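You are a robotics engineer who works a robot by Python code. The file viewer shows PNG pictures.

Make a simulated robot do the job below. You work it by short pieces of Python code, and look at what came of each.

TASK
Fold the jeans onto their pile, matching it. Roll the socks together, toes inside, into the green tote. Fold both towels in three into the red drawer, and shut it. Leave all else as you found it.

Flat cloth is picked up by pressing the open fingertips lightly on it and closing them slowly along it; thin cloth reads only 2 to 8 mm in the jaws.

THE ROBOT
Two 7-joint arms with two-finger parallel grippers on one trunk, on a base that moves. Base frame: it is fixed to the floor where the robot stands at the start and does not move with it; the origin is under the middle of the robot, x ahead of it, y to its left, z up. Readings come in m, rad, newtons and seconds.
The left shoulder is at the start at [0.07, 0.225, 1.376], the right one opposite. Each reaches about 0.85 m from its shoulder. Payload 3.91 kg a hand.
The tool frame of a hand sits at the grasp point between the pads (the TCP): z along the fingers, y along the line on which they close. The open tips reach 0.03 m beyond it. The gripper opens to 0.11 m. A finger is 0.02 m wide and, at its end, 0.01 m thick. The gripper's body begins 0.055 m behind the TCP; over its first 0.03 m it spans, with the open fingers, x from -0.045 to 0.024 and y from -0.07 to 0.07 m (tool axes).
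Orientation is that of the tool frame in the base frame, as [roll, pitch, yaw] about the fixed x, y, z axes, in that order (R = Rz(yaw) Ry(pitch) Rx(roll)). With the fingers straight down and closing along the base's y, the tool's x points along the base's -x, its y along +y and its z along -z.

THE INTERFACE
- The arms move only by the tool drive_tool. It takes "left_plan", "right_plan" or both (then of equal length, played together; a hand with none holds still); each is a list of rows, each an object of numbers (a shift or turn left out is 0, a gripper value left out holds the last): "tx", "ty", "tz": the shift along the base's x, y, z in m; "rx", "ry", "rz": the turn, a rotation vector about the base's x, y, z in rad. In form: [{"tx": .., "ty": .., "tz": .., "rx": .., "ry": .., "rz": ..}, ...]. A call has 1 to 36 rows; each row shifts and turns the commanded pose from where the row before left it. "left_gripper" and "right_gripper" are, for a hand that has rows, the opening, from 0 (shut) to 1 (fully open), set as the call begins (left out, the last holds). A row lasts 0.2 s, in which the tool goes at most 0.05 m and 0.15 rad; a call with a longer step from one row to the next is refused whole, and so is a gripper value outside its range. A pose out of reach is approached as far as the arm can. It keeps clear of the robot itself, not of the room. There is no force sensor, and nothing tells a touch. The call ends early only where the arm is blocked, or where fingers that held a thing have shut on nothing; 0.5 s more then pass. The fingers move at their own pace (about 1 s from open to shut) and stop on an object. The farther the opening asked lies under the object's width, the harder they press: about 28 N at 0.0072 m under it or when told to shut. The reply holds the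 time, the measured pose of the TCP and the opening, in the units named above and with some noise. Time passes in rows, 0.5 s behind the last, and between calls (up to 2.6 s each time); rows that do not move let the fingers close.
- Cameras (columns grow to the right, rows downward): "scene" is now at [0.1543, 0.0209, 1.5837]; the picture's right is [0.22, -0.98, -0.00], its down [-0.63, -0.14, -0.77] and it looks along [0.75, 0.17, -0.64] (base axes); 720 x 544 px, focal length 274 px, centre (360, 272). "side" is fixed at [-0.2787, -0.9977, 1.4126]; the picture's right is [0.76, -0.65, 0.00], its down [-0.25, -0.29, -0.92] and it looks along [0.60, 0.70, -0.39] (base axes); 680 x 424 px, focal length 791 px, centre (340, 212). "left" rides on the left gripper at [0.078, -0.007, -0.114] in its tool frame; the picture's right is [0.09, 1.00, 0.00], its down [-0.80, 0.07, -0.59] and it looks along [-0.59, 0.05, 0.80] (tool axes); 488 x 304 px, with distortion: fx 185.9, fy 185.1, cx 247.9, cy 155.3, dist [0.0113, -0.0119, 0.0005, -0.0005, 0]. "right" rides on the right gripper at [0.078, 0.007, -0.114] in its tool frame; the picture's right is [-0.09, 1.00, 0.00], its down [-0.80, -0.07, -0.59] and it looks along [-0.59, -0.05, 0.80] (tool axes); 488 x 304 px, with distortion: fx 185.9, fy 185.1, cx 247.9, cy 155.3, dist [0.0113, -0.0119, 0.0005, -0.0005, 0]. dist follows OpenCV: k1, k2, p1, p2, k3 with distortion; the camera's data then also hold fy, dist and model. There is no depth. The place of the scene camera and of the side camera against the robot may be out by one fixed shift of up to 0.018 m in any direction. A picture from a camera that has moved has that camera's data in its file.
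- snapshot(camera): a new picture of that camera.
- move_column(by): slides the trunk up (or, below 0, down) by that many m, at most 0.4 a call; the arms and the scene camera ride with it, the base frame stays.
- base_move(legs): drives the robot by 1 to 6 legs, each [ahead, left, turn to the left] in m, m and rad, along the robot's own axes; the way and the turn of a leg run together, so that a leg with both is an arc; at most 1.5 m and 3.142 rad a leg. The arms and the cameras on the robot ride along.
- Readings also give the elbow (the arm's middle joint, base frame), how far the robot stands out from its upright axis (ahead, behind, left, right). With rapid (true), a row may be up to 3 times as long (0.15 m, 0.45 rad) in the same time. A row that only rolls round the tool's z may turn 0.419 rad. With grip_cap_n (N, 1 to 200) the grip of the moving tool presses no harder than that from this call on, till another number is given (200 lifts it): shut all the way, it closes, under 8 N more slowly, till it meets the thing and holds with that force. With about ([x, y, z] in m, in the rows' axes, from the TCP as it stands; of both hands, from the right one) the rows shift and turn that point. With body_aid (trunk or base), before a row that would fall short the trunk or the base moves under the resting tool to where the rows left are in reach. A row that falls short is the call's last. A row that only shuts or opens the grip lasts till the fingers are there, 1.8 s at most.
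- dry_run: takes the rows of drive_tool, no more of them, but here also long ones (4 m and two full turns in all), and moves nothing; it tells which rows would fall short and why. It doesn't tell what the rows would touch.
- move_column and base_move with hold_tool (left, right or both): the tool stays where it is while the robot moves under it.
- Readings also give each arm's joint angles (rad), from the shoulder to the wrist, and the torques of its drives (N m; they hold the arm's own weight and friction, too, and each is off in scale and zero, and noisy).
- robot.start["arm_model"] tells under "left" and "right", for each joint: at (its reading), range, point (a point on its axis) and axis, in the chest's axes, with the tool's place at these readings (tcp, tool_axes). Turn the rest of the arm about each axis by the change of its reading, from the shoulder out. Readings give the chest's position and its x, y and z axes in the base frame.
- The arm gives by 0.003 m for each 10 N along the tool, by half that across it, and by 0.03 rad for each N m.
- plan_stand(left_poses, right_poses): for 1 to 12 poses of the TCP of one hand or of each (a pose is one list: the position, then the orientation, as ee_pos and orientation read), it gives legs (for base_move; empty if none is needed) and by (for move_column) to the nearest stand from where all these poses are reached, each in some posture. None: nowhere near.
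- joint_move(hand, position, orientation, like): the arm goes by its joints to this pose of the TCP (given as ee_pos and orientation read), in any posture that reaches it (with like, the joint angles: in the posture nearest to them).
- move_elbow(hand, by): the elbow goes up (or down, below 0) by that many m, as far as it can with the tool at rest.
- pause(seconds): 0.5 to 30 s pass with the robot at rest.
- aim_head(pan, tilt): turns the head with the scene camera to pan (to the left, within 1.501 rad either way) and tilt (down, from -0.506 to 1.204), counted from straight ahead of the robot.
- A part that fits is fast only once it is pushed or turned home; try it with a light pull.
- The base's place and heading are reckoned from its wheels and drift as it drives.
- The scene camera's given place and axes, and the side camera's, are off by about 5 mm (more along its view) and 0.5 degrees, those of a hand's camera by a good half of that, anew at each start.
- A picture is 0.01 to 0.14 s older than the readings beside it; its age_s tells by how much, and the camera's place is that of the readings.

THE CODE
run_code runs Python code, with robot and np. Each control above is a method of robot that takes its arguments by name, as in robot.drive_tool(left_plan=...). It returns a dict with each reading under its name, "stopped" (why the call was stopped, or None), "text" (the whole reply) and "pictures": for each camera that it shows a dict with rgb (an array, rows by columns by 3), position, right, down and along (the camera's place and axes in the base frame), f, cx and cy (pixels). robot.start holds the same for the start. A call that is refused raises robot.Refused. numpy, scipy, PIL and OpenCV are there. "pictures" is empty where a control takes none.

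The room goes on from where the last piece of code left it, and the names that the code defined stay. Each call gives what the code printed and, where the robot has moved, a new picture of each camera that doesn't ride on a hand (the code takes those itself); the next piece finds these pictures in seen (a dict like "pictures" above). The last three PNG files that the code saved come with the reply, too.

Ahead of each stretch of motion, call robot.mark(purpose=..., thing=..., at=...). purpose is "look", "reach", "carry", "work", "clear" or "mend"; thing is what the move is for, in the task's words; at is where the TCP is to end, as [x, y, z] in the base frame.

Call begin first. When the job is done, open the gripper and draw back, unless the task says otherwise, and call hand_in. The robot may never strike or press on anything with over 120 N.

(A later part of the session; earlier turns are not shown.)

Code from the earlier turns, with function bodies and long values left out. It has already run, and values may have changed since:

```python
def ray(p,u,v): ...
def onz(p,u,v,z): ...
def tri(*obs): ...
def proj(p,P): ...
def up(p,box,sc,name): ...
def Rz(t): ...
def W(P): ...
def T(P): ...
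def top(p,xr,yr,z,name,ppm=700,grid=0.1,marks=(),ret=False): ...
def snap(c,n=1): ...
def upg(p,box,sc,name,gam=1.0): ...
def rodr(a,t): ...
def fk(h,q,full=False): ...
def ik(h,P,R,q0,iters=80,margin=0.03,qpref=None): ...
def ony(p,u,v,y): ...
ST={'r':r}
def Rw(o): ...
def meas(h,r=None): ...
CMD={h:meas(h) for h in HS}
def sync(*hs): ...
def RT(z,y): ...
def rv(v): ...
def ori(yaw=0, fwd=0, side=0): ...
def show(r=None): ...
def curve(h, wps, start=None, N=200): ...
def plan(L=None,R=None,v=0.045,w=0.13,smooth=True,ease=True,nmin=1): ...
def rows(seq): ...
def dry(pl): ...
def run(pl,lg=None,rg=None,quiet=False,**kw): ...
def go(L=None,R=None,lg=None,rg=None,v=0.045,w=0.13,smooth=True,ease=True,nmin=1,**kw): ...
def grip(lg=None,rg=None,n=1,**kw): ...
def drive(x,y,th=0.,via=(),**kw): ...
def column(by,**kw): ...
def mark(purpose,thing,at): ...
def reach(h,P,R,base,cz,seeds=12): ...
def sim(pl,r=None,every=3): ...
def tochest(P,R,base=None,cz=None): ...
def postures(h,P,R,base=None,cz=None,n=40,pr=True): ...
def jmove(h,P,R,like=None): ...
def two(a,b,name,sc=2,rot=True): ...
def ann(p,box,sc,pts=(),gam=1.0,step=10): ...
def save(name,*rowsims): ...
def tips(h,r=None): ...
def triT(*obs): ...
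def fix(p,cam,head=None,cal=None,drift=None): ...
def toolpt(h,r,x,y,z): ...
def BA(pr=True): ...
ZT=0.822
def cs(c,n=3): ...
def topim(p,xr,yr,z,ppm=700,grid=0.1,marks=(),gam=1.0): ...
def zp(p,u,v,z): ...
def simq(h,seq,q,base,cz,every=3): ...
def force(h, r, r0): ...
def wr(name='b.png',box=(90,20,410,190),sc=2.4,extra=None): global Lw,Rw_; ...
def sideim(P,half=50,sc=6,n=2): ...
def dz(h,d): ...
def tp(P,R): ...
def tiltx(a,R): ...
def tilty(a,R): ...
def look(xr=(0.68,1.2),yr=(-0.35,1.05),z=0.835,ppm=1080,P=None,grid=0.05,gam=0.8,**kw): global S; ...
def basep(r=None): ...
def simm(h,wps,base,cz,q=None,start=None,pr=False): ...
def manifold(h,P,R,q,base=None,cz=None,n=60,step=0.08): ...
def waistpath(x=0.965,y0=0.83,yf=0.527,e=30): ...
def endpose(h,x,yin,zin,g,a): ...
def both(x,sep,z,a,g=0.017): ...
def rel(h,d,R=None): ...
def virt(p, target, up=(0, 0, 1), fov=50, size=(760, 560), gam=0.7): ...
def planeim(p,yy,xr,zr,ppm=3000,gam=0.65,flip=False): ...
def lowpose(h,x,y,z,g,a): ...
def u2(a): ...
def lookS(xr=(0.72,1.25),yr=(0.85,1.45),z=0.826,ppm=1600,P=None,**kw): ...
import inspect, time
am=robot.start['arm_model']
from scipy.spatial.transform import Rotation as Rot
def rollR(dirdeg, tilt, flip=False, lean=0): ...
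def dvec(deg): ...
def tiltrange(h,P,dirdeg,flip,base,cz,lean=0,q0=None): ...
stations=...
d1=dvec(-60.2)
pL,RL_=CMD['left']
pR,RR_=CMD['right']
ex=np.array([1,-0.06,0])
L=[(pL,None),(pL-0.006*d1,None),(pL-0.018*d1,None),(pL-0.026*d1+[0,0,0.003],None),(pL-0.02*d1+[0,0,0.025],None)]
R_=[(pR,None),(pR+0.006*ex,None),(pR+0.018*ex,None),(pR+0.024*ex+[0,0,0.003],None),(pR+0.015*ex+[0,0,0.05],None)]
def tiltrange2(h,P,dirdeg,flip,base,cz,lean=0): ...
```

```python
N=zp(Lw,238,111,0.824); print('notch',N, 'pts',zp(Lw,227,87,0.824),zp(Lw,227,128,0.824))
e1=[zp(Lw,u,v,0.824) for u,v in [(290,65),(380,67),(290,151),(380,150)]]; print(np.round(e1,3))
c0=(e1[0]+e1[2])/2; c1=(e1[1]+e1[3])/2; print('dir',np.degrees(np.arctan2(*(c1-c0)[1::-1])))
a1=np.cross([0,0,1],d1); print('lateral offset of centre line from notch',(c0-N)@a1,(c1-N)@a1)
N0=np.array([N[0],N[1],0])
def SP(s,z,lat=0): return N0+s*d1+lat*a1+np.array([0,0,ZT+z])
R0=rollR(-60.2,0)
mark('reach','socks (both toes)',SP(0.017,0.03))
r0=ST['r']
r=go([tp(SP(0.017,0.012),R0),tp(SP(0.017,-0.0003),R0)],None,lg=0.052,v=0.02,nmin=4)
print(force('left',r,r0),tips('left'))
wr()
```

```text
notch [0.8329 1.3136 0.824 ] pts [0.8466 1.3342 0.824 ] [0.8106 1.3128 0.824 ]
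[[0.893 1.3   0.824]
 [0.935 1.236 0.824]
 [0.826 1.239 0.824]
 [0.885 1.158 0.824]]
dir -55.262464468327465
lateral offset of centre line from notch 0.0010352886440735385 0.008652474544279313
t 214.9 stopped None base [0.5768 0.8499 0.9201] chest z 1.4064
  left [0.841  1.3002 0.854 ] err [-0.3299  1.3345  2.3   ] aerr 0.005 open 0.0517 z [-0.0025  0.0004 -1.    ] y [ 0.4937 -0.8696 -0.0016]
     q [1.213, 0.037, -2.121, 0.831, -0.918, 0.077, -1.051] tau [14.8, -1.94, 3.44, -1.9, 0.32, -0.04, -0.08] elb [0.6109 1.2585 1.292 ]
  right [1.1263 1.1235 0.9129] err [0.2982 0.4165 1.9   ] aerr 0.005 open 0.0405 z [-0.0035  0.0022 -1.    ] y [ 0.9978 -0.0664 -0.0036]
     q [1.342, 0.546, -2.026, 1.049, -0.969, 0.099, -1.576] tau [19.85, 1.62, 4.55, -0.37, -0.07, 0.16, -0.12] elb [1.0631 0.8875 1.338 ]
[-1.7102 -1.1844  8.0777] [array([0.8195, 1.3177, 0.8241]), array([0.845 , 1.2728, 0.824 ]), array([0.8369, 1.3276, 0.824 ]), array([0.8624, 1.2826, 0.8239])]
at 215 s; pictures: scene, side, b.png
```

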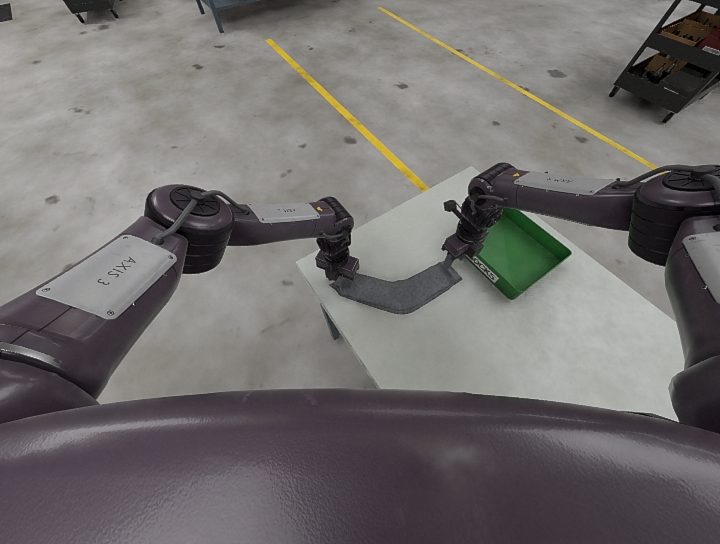

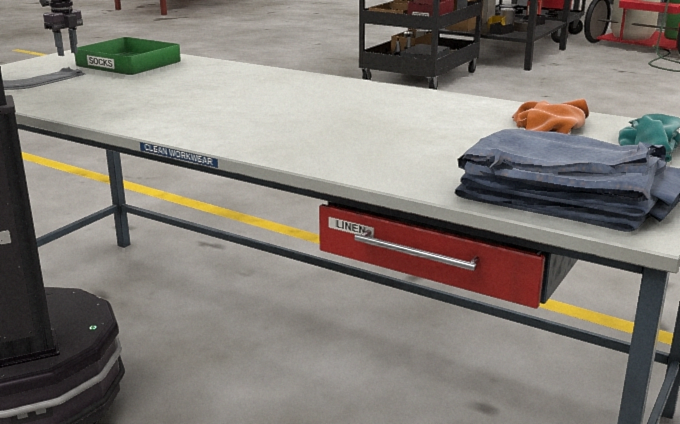

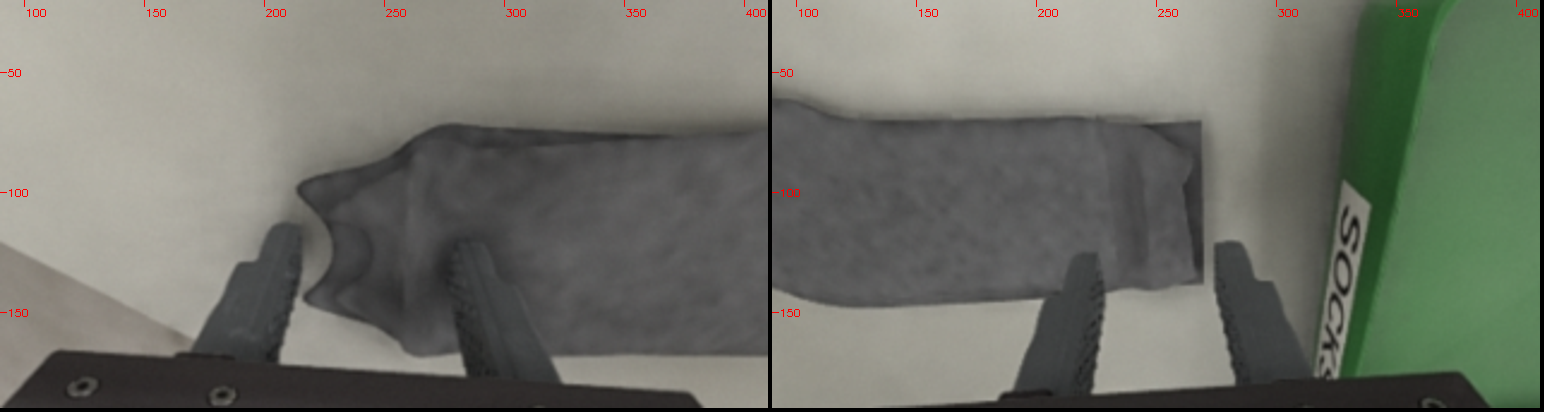

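```python
mark('work','socks (pinch both toes)',SP(0.039,0.03))
Rm=rollR(-60.2,-2.2)
L=[tp(SP(0.017,-0.0008),Rm),tp(SP(0.019,-0.0008),Rm),tp(SP(0.025,-0.0005),Rm),tp(SP(0.031,0.0),Rm),tp(SP(0.036,0.001),Rm),tp(SP(0.039,0.002),Rm),tp(SP(0.039,0.003),Rm)]
def rowsfrom(h,wps):
    p,R=CMD[h]; out=[]
    for P,Rn in wps:
        out.append((P,Rn))
    return out
pl=plan(L,None,v=0.02,smooth=False,ease=False)
print(type(pl), {k:len(v) if hasattr(v,'__len__') else v for k,v in pl.items()} if isinstance(pl,dict) else [type(x) for x in pl])
print(pl)
```

```text
<class 'dict'> {'left': 3}
{'left': [(array([0.8414, 1.2988, 0.8517]), array([[ 0.8678,  0.497 ,  0.    ],
       [ 0.497 , -0.8678,  0.    ],
       [ 0.    ,  0.    , -1.    ]])), (array([0.8451, 1.2923, 0.8515]), array([[ 0.8678,  0.4966,  0.0191],
       [ 0.497 , -0.8671, -0.0333],
       [-0.    ,  0.0384, -0.9993]])), (array([0.8517, 1.2807, 0.855 ]), array([[ 0.8678,  0.4966,  0.0191],
       [ 0.497 , -0.8671, -0.0333],
       [-0.    ,  0.0384, -0.9993]]))]}
at 215 s; pictures: none, as the robot has not moved
```

```python
def seq(L=None,R=None):
    pl={}
    if L is not None: pl['left']=[CMD['left']]+list(L)
    if R is not None: pl['right']=[CMD['right']]+list(R)
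    return pl
r=run(seq(L),lg=0.0,grip_cap_n=15)
print(force('left',r,r0),tips('left'))
wr()
```

```text
t 216.7 stopped None base [0.5774 0.8504 0.92  ] chest z 1.4062
  left [0.8511 1.2825 0.8555] err [-0.5962  1.7969  0.5221] aerr 0.007 open 0.0165 z [ 0.017  -0.0301 -0.9994] y [ 0.4917 -0.8701  0.0346]
     q [1.21, 0.031, -2.096, 0.853, -0.915, 0.077, -1.037] tau [16.05, -2.44, 4.75, -1.48, 0.05, 0.15, -0.12] elb [0.6125 1.2569 1.291 ]
  right [1.1265 1.1239 0.9125] err [0.5156 0.7668 1.5   ] aerr 0.004 open 0.0405 z [-0.0036  0.0002 -1.    ] y [ 0.9978 -0.0664 -0.0036]
     q [1.344, 0.546, -2.026, 1.049, -0.97, 0.098, -1.574] tau [20.62, 2.87, 4.93, 0.12, -0.16, 0.0, -0.07] elb [1.0631 0.8875 1.338 ]
[-0.9884  0.3719  2.9753] [array([0.8389, 1.2839, 0.8252]), array([0.847 , 1.2695, 0.8258]), array([0.8563, 1.2937, 0.8252]), array([0.8644, 1.2794, 0.8258])]
at 217 s; pictures: scene, side, b.png
```

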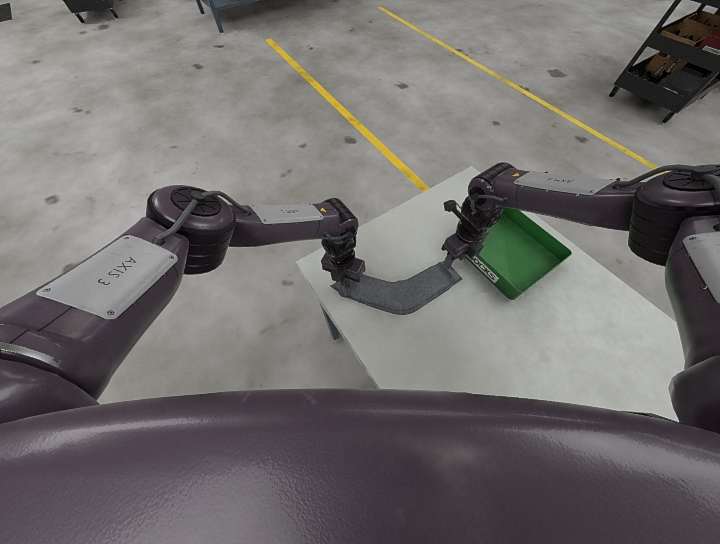

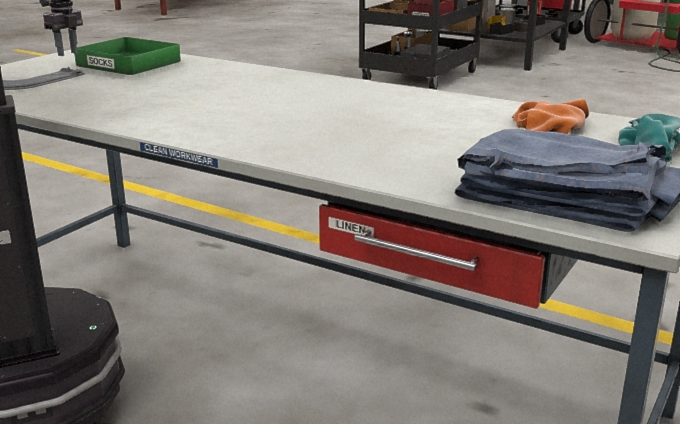

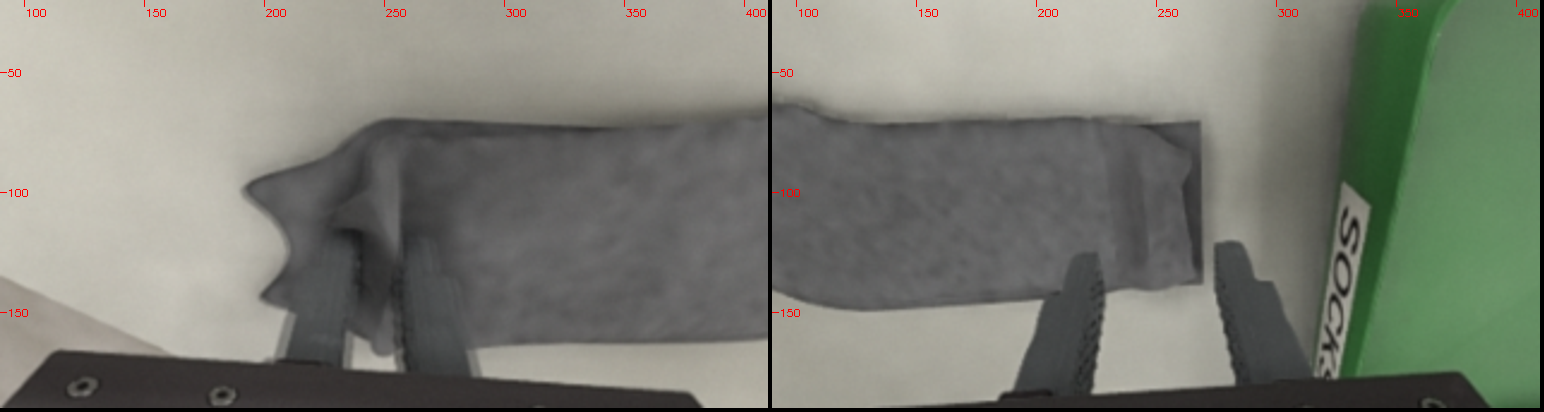

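```python
wr(box=(170,50,330,180),sc=4.5)
Nb=zp(Lw,210,124,0.823); print('bottom notch s',(Nb-SP(0,0))@d1)
S=cs('scene',4)
im=virt(S,W(np.array([0.85,1.28,0.84])),fov=16)
save('a.png',[im])
print(ST['r']['text'][:1500])
```

```text
bottom notch s 0.007304831828740979
t: 216.7
left_ee_pos: [0.4184, 1.4813, 0.8555]
left_orientation: [3.107, 0.0, 0.825]
left_opening: 0.0165
left_joint angles: [1.21, 0.031, -2.096, 0.853, -0.915, 0.077, -1.037]
left_joint torques: [16.05, -2.44, 4.75, -1.48, 0.05, 0.15, -0.12]
left_elbow: [0.199, 1.384, 1.291]
right_ee_pos: [0.7291, 1.4144, 0.9125]
right_orientation: [-3.138, 0.0, 1.815]
right_opening: 0.0405
right_joint angles: [1.344, 0.546, -2.026, 1.049, -0.97, 0.098, -1.574]
right_joint torques: [20.62, 2.87, 4.93, 0.12, -0.16, 0.0, -0.07]
right_elbow: [0.741, 1.17, 1.338]
left joints allow a turn about the tool's z of: [2.269, -6.109]
trunk travel left (down, up): [-0.902, 0.038]
robot x, y, heading: [0.286, 0.9842, 1.229]
stands out: [0.65, 0.26, 0.3, 0.44]
chest position: [0.2912, 0.99, 1.4062]
chest axes: [[0.3337, 0.9427, -0.005], [-0.9427, 0.3337, 0.0011], [0.0027, 0.0043, 1.0]]
head pan, tilt: [-0.002, 1.051]
at 217 s; pictures: b.png, a.png
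```

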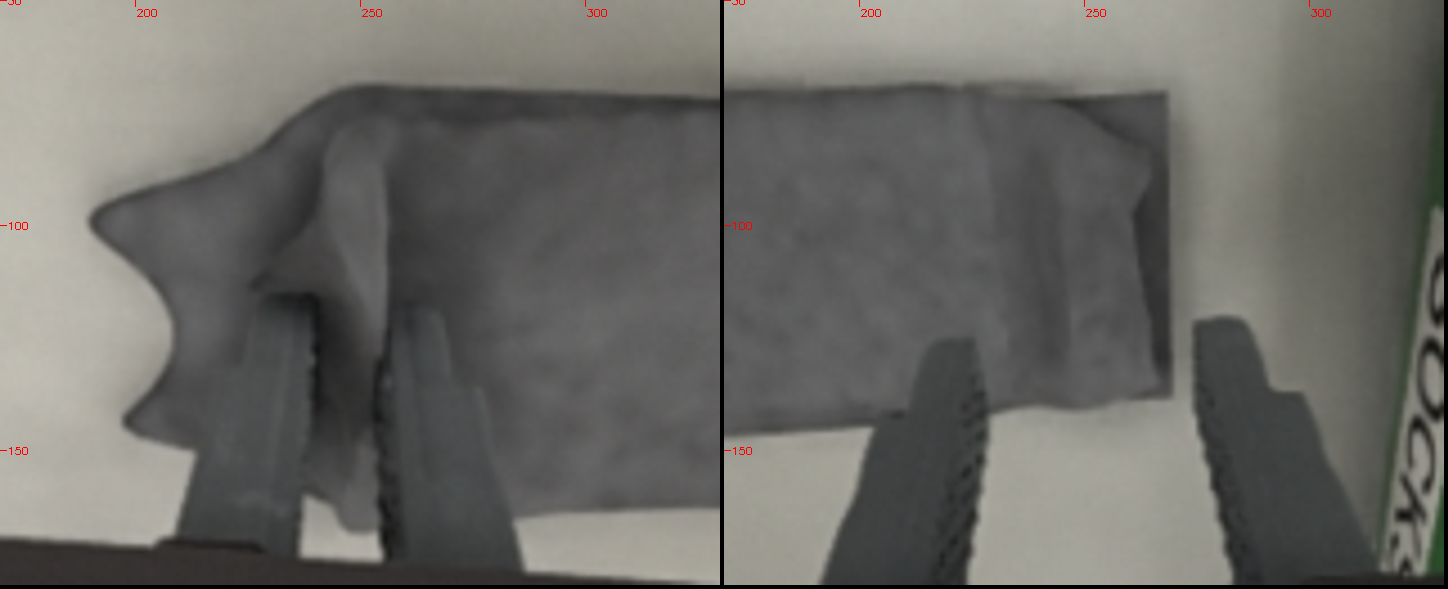

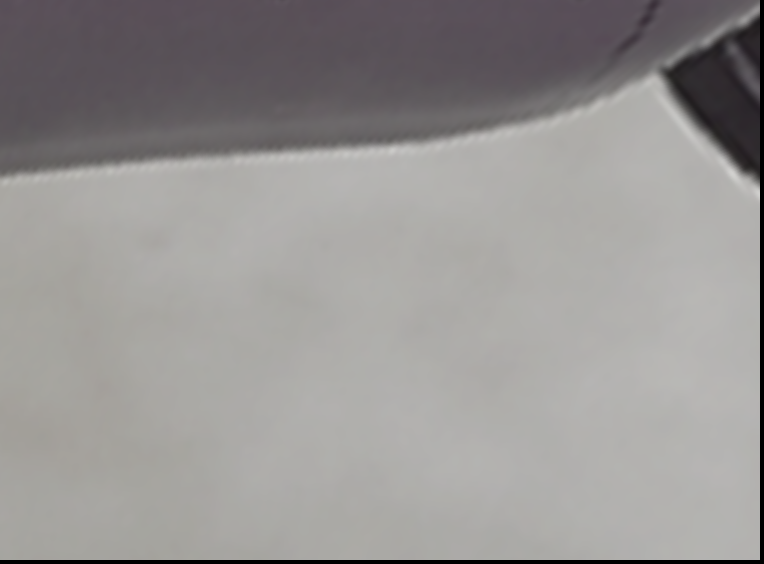

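```python
mark('mend','socks (pinch both toes)',SP(0.041,0.03))
sI=0.0465   # inner pad face
def pinchpose(g,tilt,zin):
    R=rollR(-60.2,tilt)
    Pin=SP(sI,zin)
    return tp(Pin-R[:,1]*g/2*np.sign(R[:,1]@d1),R)
L=[pinchpose(0.018,-2.2,0.0045),pinchpose(0.03,-2.5,0.0045),pinchpose(0.044,-3,0.0045),pinchpose(0.05,-3.5,0.003),pinchpose(0.05,-3.8,0.0008)]
r=run(seq(L),lg=0.05)
print(force('left',r,r0),np.round(tips('left'),4))
wr(box=(170,50,330,180),sc=4.5)
```

```text
t 218.2 stopped None base [0.5772 0.8506 0.92  ] chest z 1.4063
  left [0.8425 1.2977 0.8525] err [-0.1867  1.1109  1.4228] aerr 0.009 open 0.0506 z [ 0.0337 -0.0493 -0.9982] y [ 0.4926 -0.8682  0.0596]
     q [1.208, 0.068, -2.096, 0.846, -0.887, 0.105, -1.075] tau [16.05, -1.64, 4.38, -0.89, 0.2, 0.2, -0.1] elb [0.6032 1.2641 1.29  ]
  right [1.1263 1.1239 0.9126] err [0.3252 0.828  1.6   ] aerr 0.004 open 0.0405 z [-0.0036  0.0002 -1.    ] y [ 0.9978 -0.0664 -0.0036]
     q [1.342, 0.546, -2.026, 1.049, -0.969, 0.098, -1.576] tau [20.23, 2.52, 4.8, 0.04, -0.11, 0.07, -0.07] elb [1.0631 0.8875 1.338 ]
[0.4031 0.4887 2.0346] [[0.8223 1.3133 0.821 ]
 [0.8472 1.2693 0.824 ]
 [0.8397 1.3231 0.8211]
 [0.8646 1.2792 0.8241]]
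at 218 s; pictures: scene, side, b.png
```

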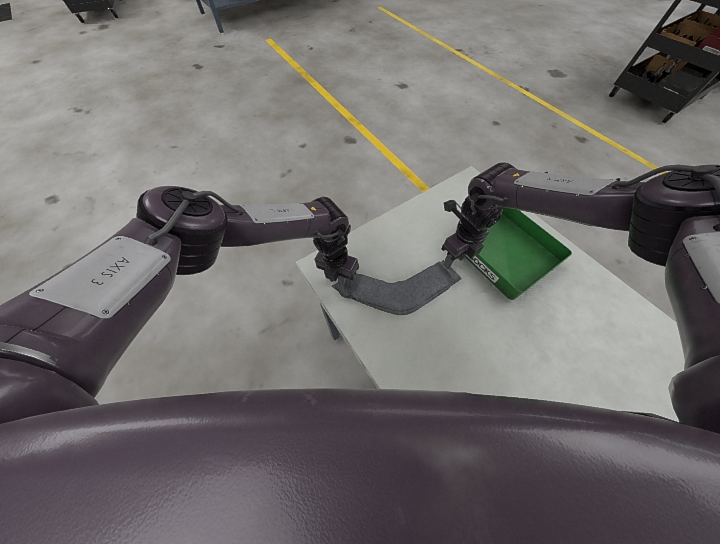

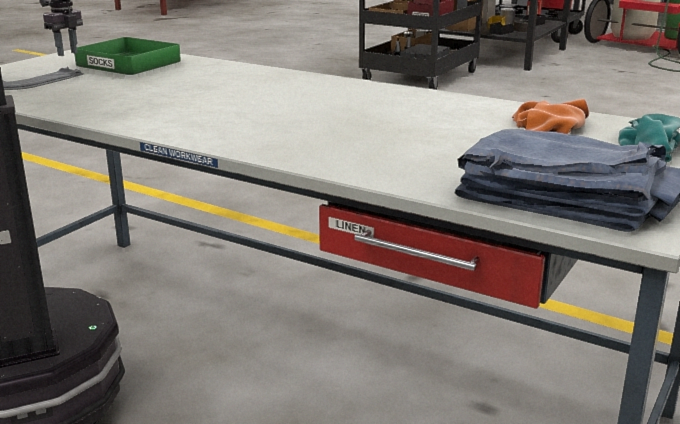

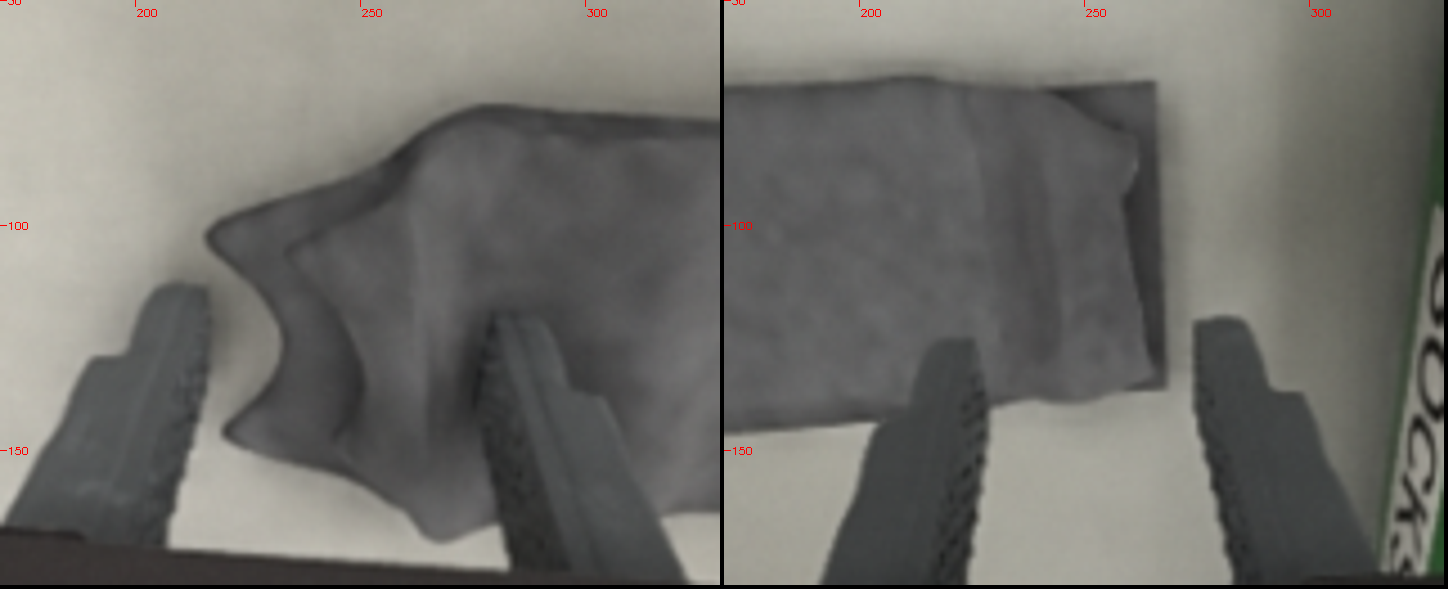

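```python
sI=0.047
L=[pinchpose(0.05,-4,0.0005),pinchpose(0.042,-4.5,0.0003),pinchpose(0.032,-5.5,0.0003),pinchpose(0.022,-6.5,0.0003),pinchpose(0.014,-7,0.0005),pinchpose(0.010,-7,0.0012),pinchpose(0.008,-7,0.002)]
r=run(seq(L),lg=0.0,grip_cap_n=22)
print(force('left',r,r0),np.round(tips('left'),4))
wr(box=(170,50,330,180),sc=4.5)
S=cs('scene',4)
save('a.png',[virt(S,np.array([0.86,1.27,0.84]),fov=16)])
```

```text
t 220.0 stopped None base [0.5775 0.8505 0.92  ] chest z 1.4062
  left [0.8521 1.2811 0.854 ] err [-0.3575  1.6453  0.7111] aerr 0.006 open 0.0048 z [ 0.06  -0.102 -0.993] y [ 0.4892 -0.8641  0.1183]
     q [1.197, 0.068, -2.07, 0.853, -0.876, 0.134, -1.077] tau [16.48, -2.05, 4.9, -0.97, 0.15, 0.15, -0.02] elb [0.6026 1.2622 1.288 ]
  right [1.1265 1.124  0.9124] err [0.5462 0.862  1.4   ] aerr 0.004 open 0.0405 z [-0.0036  0.0002 -1.    ] y [ 0.9978 -0.0664 -0.0036]
     q [1.342, 0.546, -2.026, 1.049, -0.969, 0.099, -1.576] tau [20.92, 2.97, 4.72, 0.13, -0.12, -0.03, -0.07] elb [1.0631 0.8875 1.338 ]
[-0.0912  0.717   1.0812] [[0.8441 1.2751 0.8239]
 [0.8464 1.271  0.8245]
 [0.8615 1.285  0.8239]
 [0.8638 1.2809 0.8245]]
at 220 s; pictures: scene, side, b.png, a.png
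```

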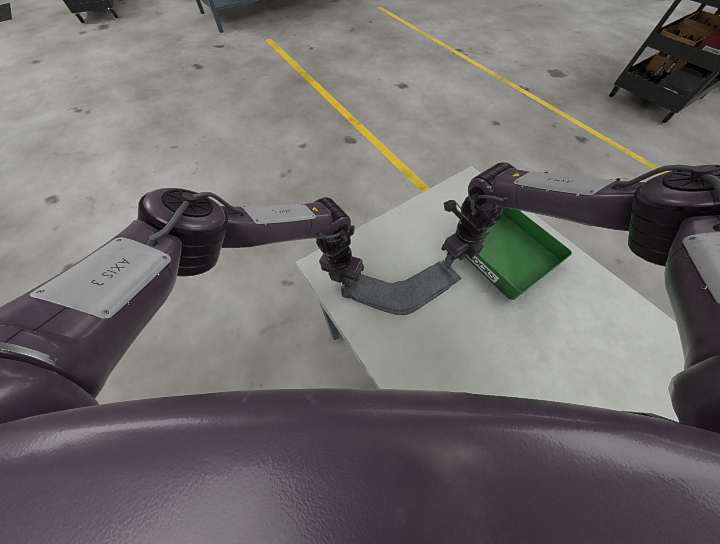

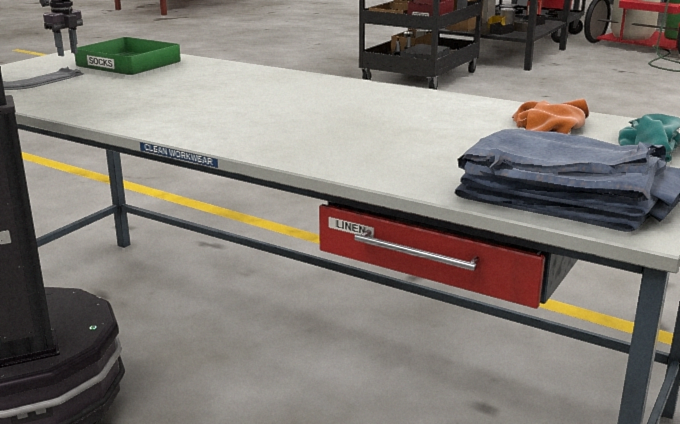

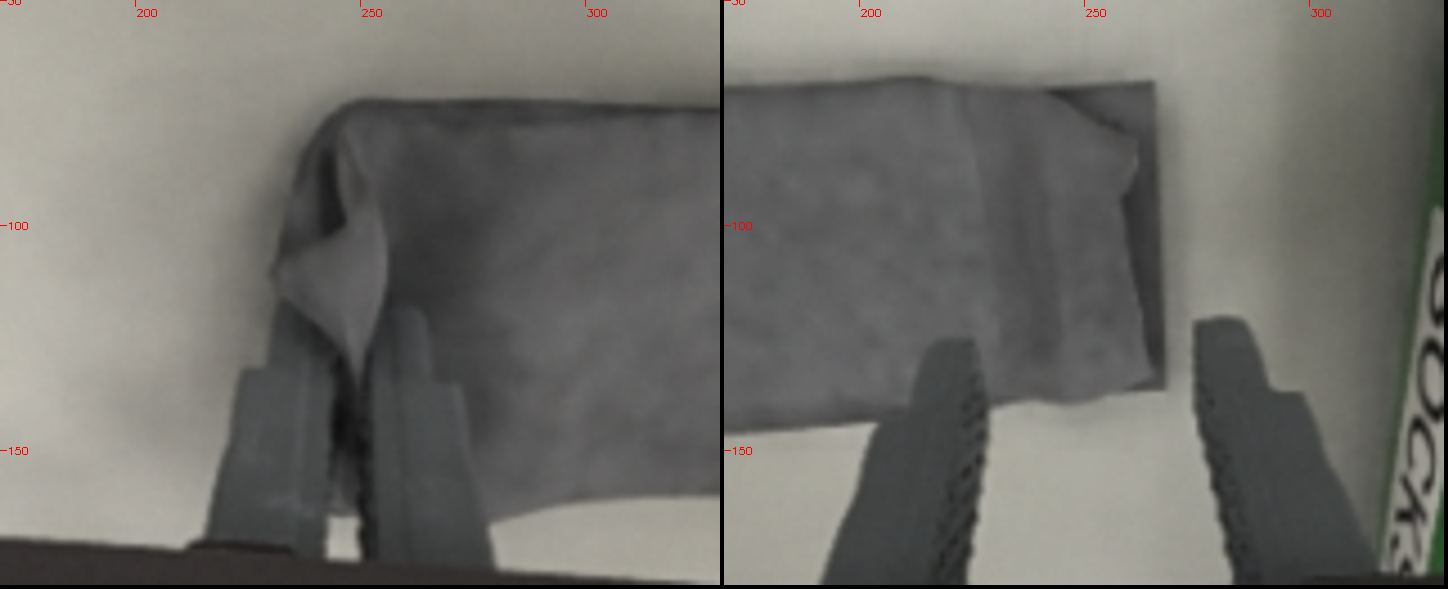

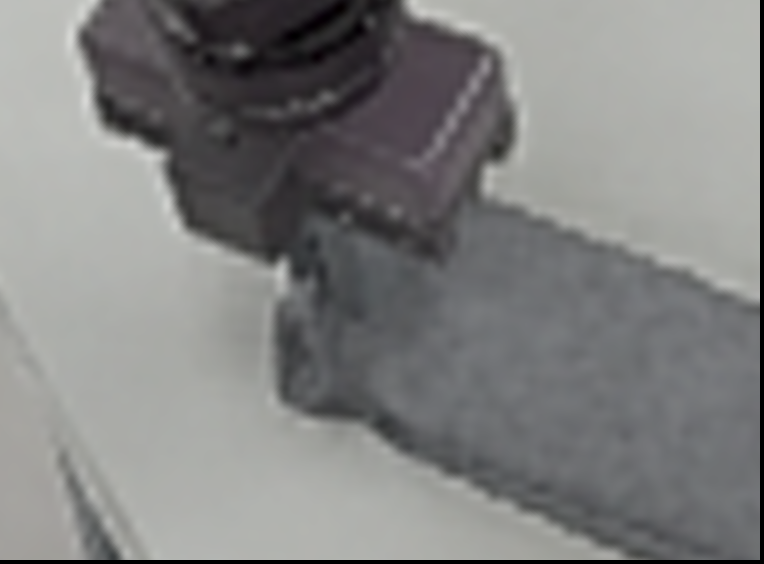

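```python
D1=-58
def RP(s,z,tilt,dg=-60.2,lat=0): return tp(SP(s,z,lat),rollR(dg,tilt))
mark('work','socks (start the roll at the toes)',SP(0.11,0.04))
L=[RP(0.048,0.012,5),RP(0.060,0.026,20),RP(0.078,0.027,33,-59.5,0.001),RP(0.093,0.017,41,-59,0.002)]
pl=plan(L,None,v=0.02,w=0.12)
d=dry(pl); print(d['text'][:400])
if 'every row' in d['text']:
    r=run(pl)
    wr(box=(150,40,350,190),sc=3.6)
    S=cs('scene',4)
    save('a.png',[virt(S,np.array([0.88,1.24,0.84]),fov=18)])
```

```text
DRY 10 rows: left hand would fall short: row 8, 9, 10 (row 8: the arm would meet the robot's body; short by 0.004 m and 0.035 rad; the last pose is in reach with the trunk moved by -0.15 m; with body_aid the robot looks for a place from which the rows are in reach)
left hand would fall short: row 8, 9, 10 (row 8: the arm would meet the robot's body; short by 0.004 m and 0.035 rad; the last pose is in reach with the trunk moved by -0.15 m; with body_aid the robot looks for a place from which the rows are in reach)
at 220 s; pictures: scene, side
```

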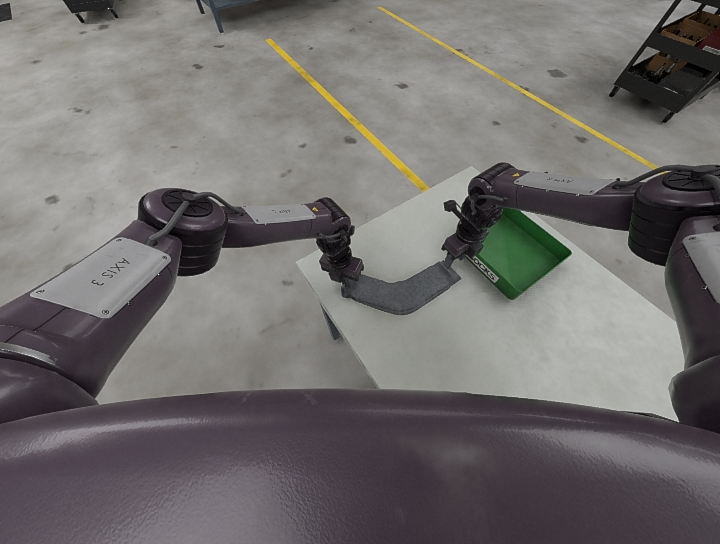

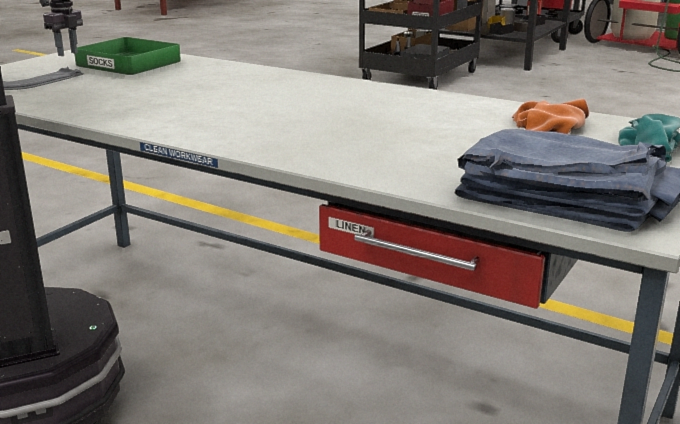

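```python
t0=time.time()
out=fk('left',np.array(ST['r']['left_joint angles']),full=True); print(len(out),[np.shape(o) for o in out])
def qpath(h,poses,base,cz,q0):
    q=np.array(q0); Q=[];E=[];EL=[]
    for P,R in poses:
        Pc,Rc=tochest(P,R,base,cz)
        res=ik(h,Pc,Rc,q); q=res[0]; Q.append(q.copy()); E.append(res[1]); EL.append(fk(h,q,full=True)[2][3])
    return np.array(Q),np.array(E),np.array(EL)
Q,E,EL=qpath('left',pl['left'],basep(),1.406,ST['r']['left_joint angles'])
for a,b,c in zip(Q,E,EL): print(np.round(a,2),round(b,4),np.round(c,3))
print(time.time()-t0)
```

```text
4 [(3,), (3, 3), (7, 3), (7, 3)]
[ 1.18  0.05 -2.07  0.82 -0.88  0.15 -1.08] 0.0 [ 0.341  0.224 -0.121]
[ 1.19  0.03 -2.08  0.83 -0.9   0.11 -1.06] 0.0 [ 0.342  0.218 -0.119]
[ 1.2  -0.01 -2.1   0.84 -0.95  0.05 -1.01] 0.0001 [ 0.343  0.206 -0.116]
[ 1.21 -0.08 -2.12  0.82 -1.01 -0.02 -0.95] 0.0001 [ 0.341  0.186 -0.113]
[ 1.21 -0.15 -2.15  0.78 -1.08 -0.07 -0.9 ] 0.0001 [ 0.337  0.163 -0.113]
[ 1.19 -0.25 -2.19  0.69 -1.16 -0.11 -0.87] 0.0 [ 0.328  0.135 -0.116]
[ 1.11 -0.37 -2.17  0.5  -1.24 -0.2  -0.92] 0.0002 [ 0.306  0.102 -0.132]
[ 0.92 -0.37 -1.48  0.31 -1.16 -0.97 -1.36] 0.0001 [ 0.284  0.098 -0.163]
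[ 0.81 -0.37 -1.25  0.34 -0.87 -1.33 -1.67] 0.0001 [ 0.268  0.099 -0.182]
[ 0.72 -0.37 -1.23  0.4  -0.42 -1.47 -2.06] 0.0001 [ 0.25   0.099 -0.2  ]
[ 0.66 -0.37 -1.26  0.43 -0.05 -1.5  -2.37] 0.0025 [ 0.238  0.099 -0.211]
0.035241127014160156
at 220 s; pictures: none, as the robot has not moved
```

```python
RG=np.array(am['left']['range'])
LO=RG[:,0]+0.06; HI=RG[:,1]-0.06; LO[1]=-0.12; LO[3]=0.25
def ik2(h,P,R,q0,iters=40):
    q=np.clip(np.array(q0,float),LO,HI)
    for k in range(iters):
        p,r_,pts,axs=fk(h,q,full=True)
        e=np.r_[P-p,0.3*Rot.from_matrix(R@r_.T).as_rotvec()]
        n=np.linalg.norm(e)
        if n<3e-4: break
        J=np.vstack([np.cross(axs,p-pts).T,0.3*axs.T]); free=np.ones(7,bool)
        for _ in range(3):
            Jf=J*free
            dq=Jf.T@np.linalg.solve(Jf@Jf.T+4e-4*np.eye(6),e)
            blk=((q+dq<LO)&(q<=LO+1e-6))|((q+dq>HI)&(q>=HI-1e-6))
            if not (blk&free).any(): break
            free&=~blk
        m=np.abs(dq).max()
        if m>0.3: dq*=0.3/m
        q=np.clip(q+dq,LO,HI)
    return q,n
def trange(h,P,dg,base,cz,flip=False,q0=None,mx=60):
    q0=np.array([1.1,0.3,-1.9,1.1,-0.9,-0.1,-1.0]) if q0 is None else q0
    P=np.array(P)
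    q,e=ik2(h,*tochest(P,rollR(dg,0,flip),base,cz),q0,80)
    if e>0.002: return (0,0)
    out=[]
    for sg in (-1,1):
        qq=q;b=0
        for t in range(10,mx+1,10):
            q2,e=ik2(h,*tochest(P,rollR(dg,sg*t,flip),base,cz),qq)
            if e>0.002 or np.abs(q2-qq).max()>0.7: break
            qq=q2;b=sg*t
        out.append(b)
    return tuple(out)
st2=[((0.88,1.235,0.85),-58),((0.92,1.18,0.85),-45),((0.97,1.135,0.85),-20),((1.03,1.125,0.85),0),((1.10,1.125,0.85),0)]
t0=time.time(); res=[]
for bx in (0.5,0.6,0.69):
  for by in (0.7,0.8,0.9,1.0):
    if np.hypot(bx-0.79,by-1.35)<0.38: continue
    for th in (0.3,0.6,0.9,1.2):
      for cz in (1.44,1.33):
        for h in ('left','right'):
            rr=[trange(h,P,dg,np.array([bx,by,th]),cz,mx=50) for P,dg in st2]
            res.append((sum(b-a for a,b in rr),min(b-a for a,b in rr),h,bx,by,th,cz,rr))
    if time.time()-t0>100: break
res.sort(key=lambda x:-x[0])
for x in res[:14]: print(x)
print([x for x in res if x[2]=='left'][:4], time.time()-t0)
for h in ('left','right'): print(h,[trange(h,P,dg,basep(),1.406) for P,dg in st2])
```

```text
(470, 80, 'right', 0.5, 1.0, 1.2, 1.44, [(-40, 50), (-50, 50), (-50, 50), (-50, 50), (-50, 30)])
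(470, 90, 'right', 0.5, 1.0, 1.2, 1.33, [(-40, 50), (-40, 50), (-40, 50), (-50, 50), (-50, 50)])
(470, 90, 'right', 0.6, 1.0, 1.2, 1.44, [(-40, 50), (-40, 50), (-40, 50), (-50, 50), (-50, 50)])
(450, 80, 'right', 0.5, 0.9, 1.2, 1.33, [(-30, 50), (-40, 50), (-40, 50), (-50, 50), (-50, 40)])
(450, 70, 'right', 0.6, 0.9, 1.2, 1.44, [(-20, 50), (-40, 50), (-50, 50), (-50, 50), (-50, 40)])
(450, 80, 'right', 0.6, 0.9, 1.2, 1.33, [(-30, 50), (-40, 50), (-40, 50), (-40, 50), (-50, 50)])
(440, 70, 'right', 0.6, 0.8, 1.2, 1.33, [(-20, 50), (-30, 50), (-40, 50), (-50, 50), (-50, 50)])
(440, 80, 'right', 0.6, 1.0, 1.2, 1.33, [(-40, 50), (-40, 50), (-30, 50), (-40, 50), (-40, 50)])
(430, 70, 'right', 0.5, 0.9, 1.2, 1.44, [(-30, 50), (-40, 50), (-50, 50), (-50, 40), (-50, 20)])
(430, 70, 'right', 0.5, 1.0, 0.9, 1.44, [(-30, 50), (-40, 50), (-50, 50), (-50, 40), (-50, 20)])
(430, 80, 'right', 0.5, 1.0, 0.9, 1.33, [(-30, 50), (-40, 50), (-40, 50), (-50, 40), (-50, 30)])
(430, 70, 'right', 0.6, 1.0, 0.9, 1.44, [(-20, 50), (-30, 50), (-40, 50), (-50, 50), (-50, 40)])
(430, 70, 'right', 0.6, 1.0, 0.9, 1.33, [(-20, 50), (-30, 50), (-40, 50), (-40, 50), (-50, 50)])
(430, 70, 'left', 0.69, 0.7, 0.3, 1.33, [(-50, 50), (-50, 40), (-50, 40), (-50, 30), (-50, 20)])
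[(430, 70, 'left', 0.69, 0.7, 0.3, 1.33, [(-50, 50), (-50, 40), (-50, 40), (-50, 30), (-50, 20)]), (430, 70, 'left', 0.69, 0.8, 0.3, 1.33, [(-50, 40), (-50, 40), (-50, 40), (-50, 40), (-50, 20)]), (430, 70, 'left', 0.69, 0.9, 0.3, 1.33, [(-50, 40), (-50, 40), (-50, 40), (-50, 40), (-50, 20)]), (420, 60, 'left', 0.69, 0.8, 0.3, 1.44, [(-50, 50), (-50, 50), (-50, 40), (-50, 20), (-50, 10)])] 15.850186109542847
left [(-50, 0), (0, 0), (0, 0), (0, 0), (0, 0)]
right [(0, 60), (-20, 60), (-40, 60), (-60, 40), (-60, 20)]
at 220 s; pictures: none, as the robot has not moved
```

```python
L=[RP(0.048,0.012,4),RP(0.060,0.027,15),RP(0.080,0.031,22,-59.5,0.001),RP(0.100,0.022,25,-59,0.002)]
pl=plan(L,None,v=0.02,w=0.12)
d=dry(pl); print(d['text'][:300])
if 'every row' in d['text']:
    r=run(pl,grip_cap_n=12)
    wr(box=(150,40,350,190),sc=3.6)
    S=cs('scene',4)
    save('a.png',[virt(S,np.array([0.88,1.24,0.84]),fov=18)])
```

```text
DRY 8 rows: every row is in reach
every row is in reach
t 224.1 stopped None base [0.5778 0.8497 0.9201] chest z 1.4057
  left [0.89   1.2184 0.8715] err [-0.8958  1.4585  0.3108] aerr 0.005 open 0.0053 z [-0.2208  0.3617 -0.9058] y [ 0.4638 -0.778  -0.4238]
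     q [0.644, -0.185, -1.007, 0.742, -0.661, -1.464, -1.974] tau [13.28, -6.84, 2.5, 6.7, 0.26, -0.29, -0.05] elb [0.6068 1.1443 1.179 ]
  right [1.1265 1.124  0.9124] err [0.5462 0.862  1.4   ] aerr 0.004 open 0.0405 z [-0.0036  0.0002 -1.    ] y [ 0.9978 -0.0664 -0.0036]
     q [1.36, 0.538, -2.059, 1.054, -0.955, 0.117, -1.555] tau [20.78, 1.89, 5.05, 0.08, -0.15, 0.05, -0.11] elb [1.0631 0.8907 1.341 ]
at 224 s; pictures: scene, side, b.png, a.png
```

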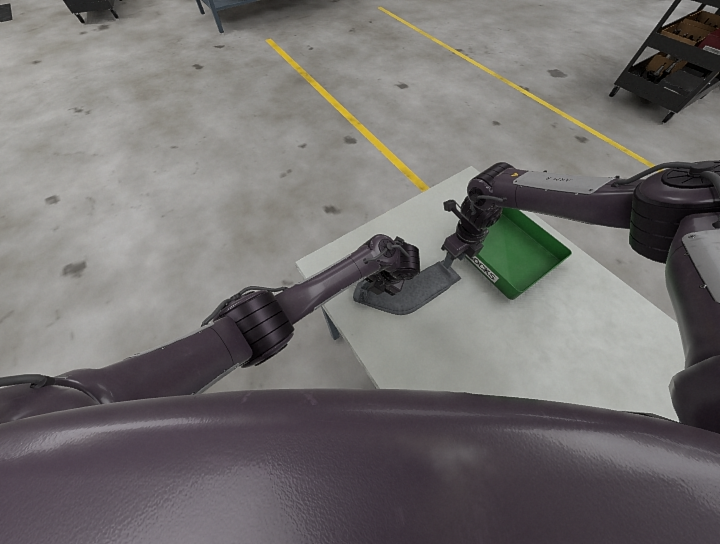

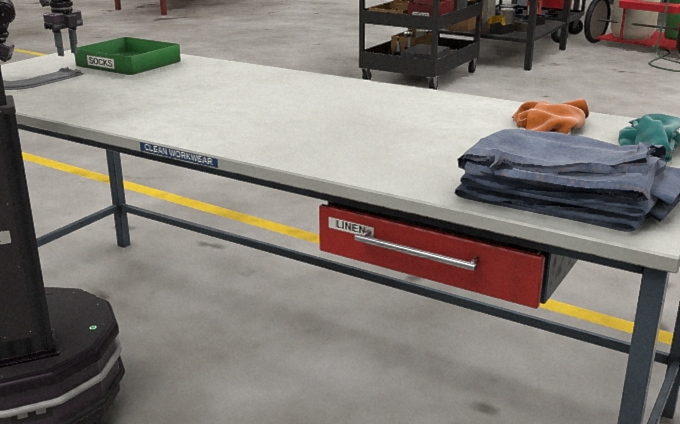

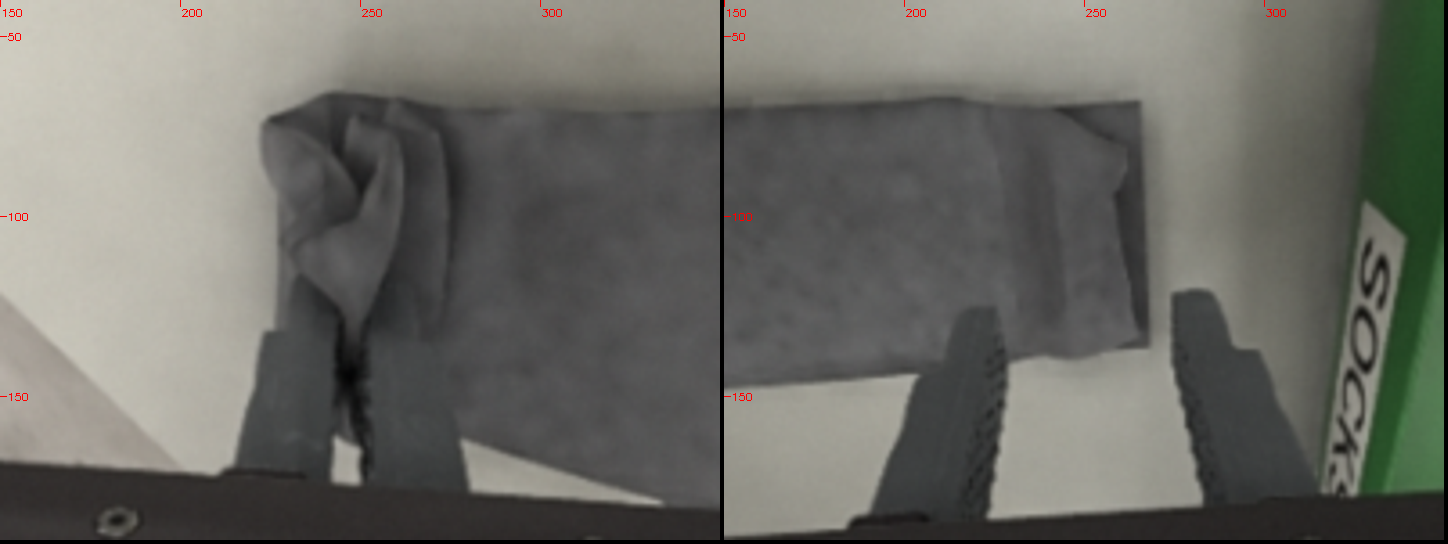

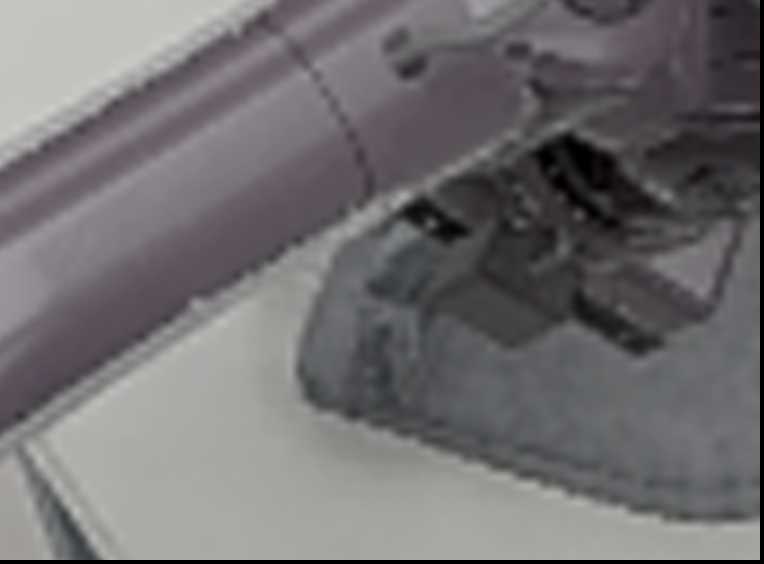

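```python
L=[RP(0.100,0.022,25,-59,0.002),RP(0.102,0.022,22,-59,0.002),RP(0.110,0.021,16,-59,0.002),RP(0.122,0.018,9,-59,0.003),RP(0.134,0.015,3,-59,0.004),RP(0.143,0.013,-2,-59,0.004),RP(0.146,0.012,-4,-59,0.004)]
pl=seq(L)
d=dry(pl); print(d['text'][:300])
if 'every row' in d['text']:
    r=run(pl,lg=0.042)
    wr(box=(150,40,350,190),sc=3.6)
    S=cs('scene',4)
    save('a.png',[virt(S,np.array([0.88,1.24,0.84]),fov=18)])
```

```text
DRY 7 rows: every row is in reach
every row is in reach
t 226.6 stopped None base [0.5775 0.8499 0.9201] chest z 1.4069
  left [0.9075 1.1914 0.8648] err [-0.3806  0.7812  0.8731] aerr 0.003 open 0.0422 z [ 0.0369 -0.0578 -0.9976] y [ 0.5123 -0.8561  0.0685]
     q [0.52, -0.14, -0.627, 0.846, -0.833, -1.218, -2.103] tau [12.66, -6.76, 1.66, 7.83, -0.03, 0.27, -0.03] elb [0.5781 1.1367 1.159 ]
  right [1.1266 1.1239 0.9124] err [0.6414 0.8315 1.4   ] aerr 0.004 open 0.0405 z [-0.0036  0.0002 -1.    ] y [ 0.9978 -0.0664 -0.0036]
     q [1.356, 0.536, -2.061, 1.049, -0.951, 0.117, -1.557] tau [20.71, 1.73, 4.75, -0.11, -0.13, 0.09, -0.11] elb [1.0631 0.8907 1.341 ]
at 227 s; pictures: scene, side, b.png, a.png
```

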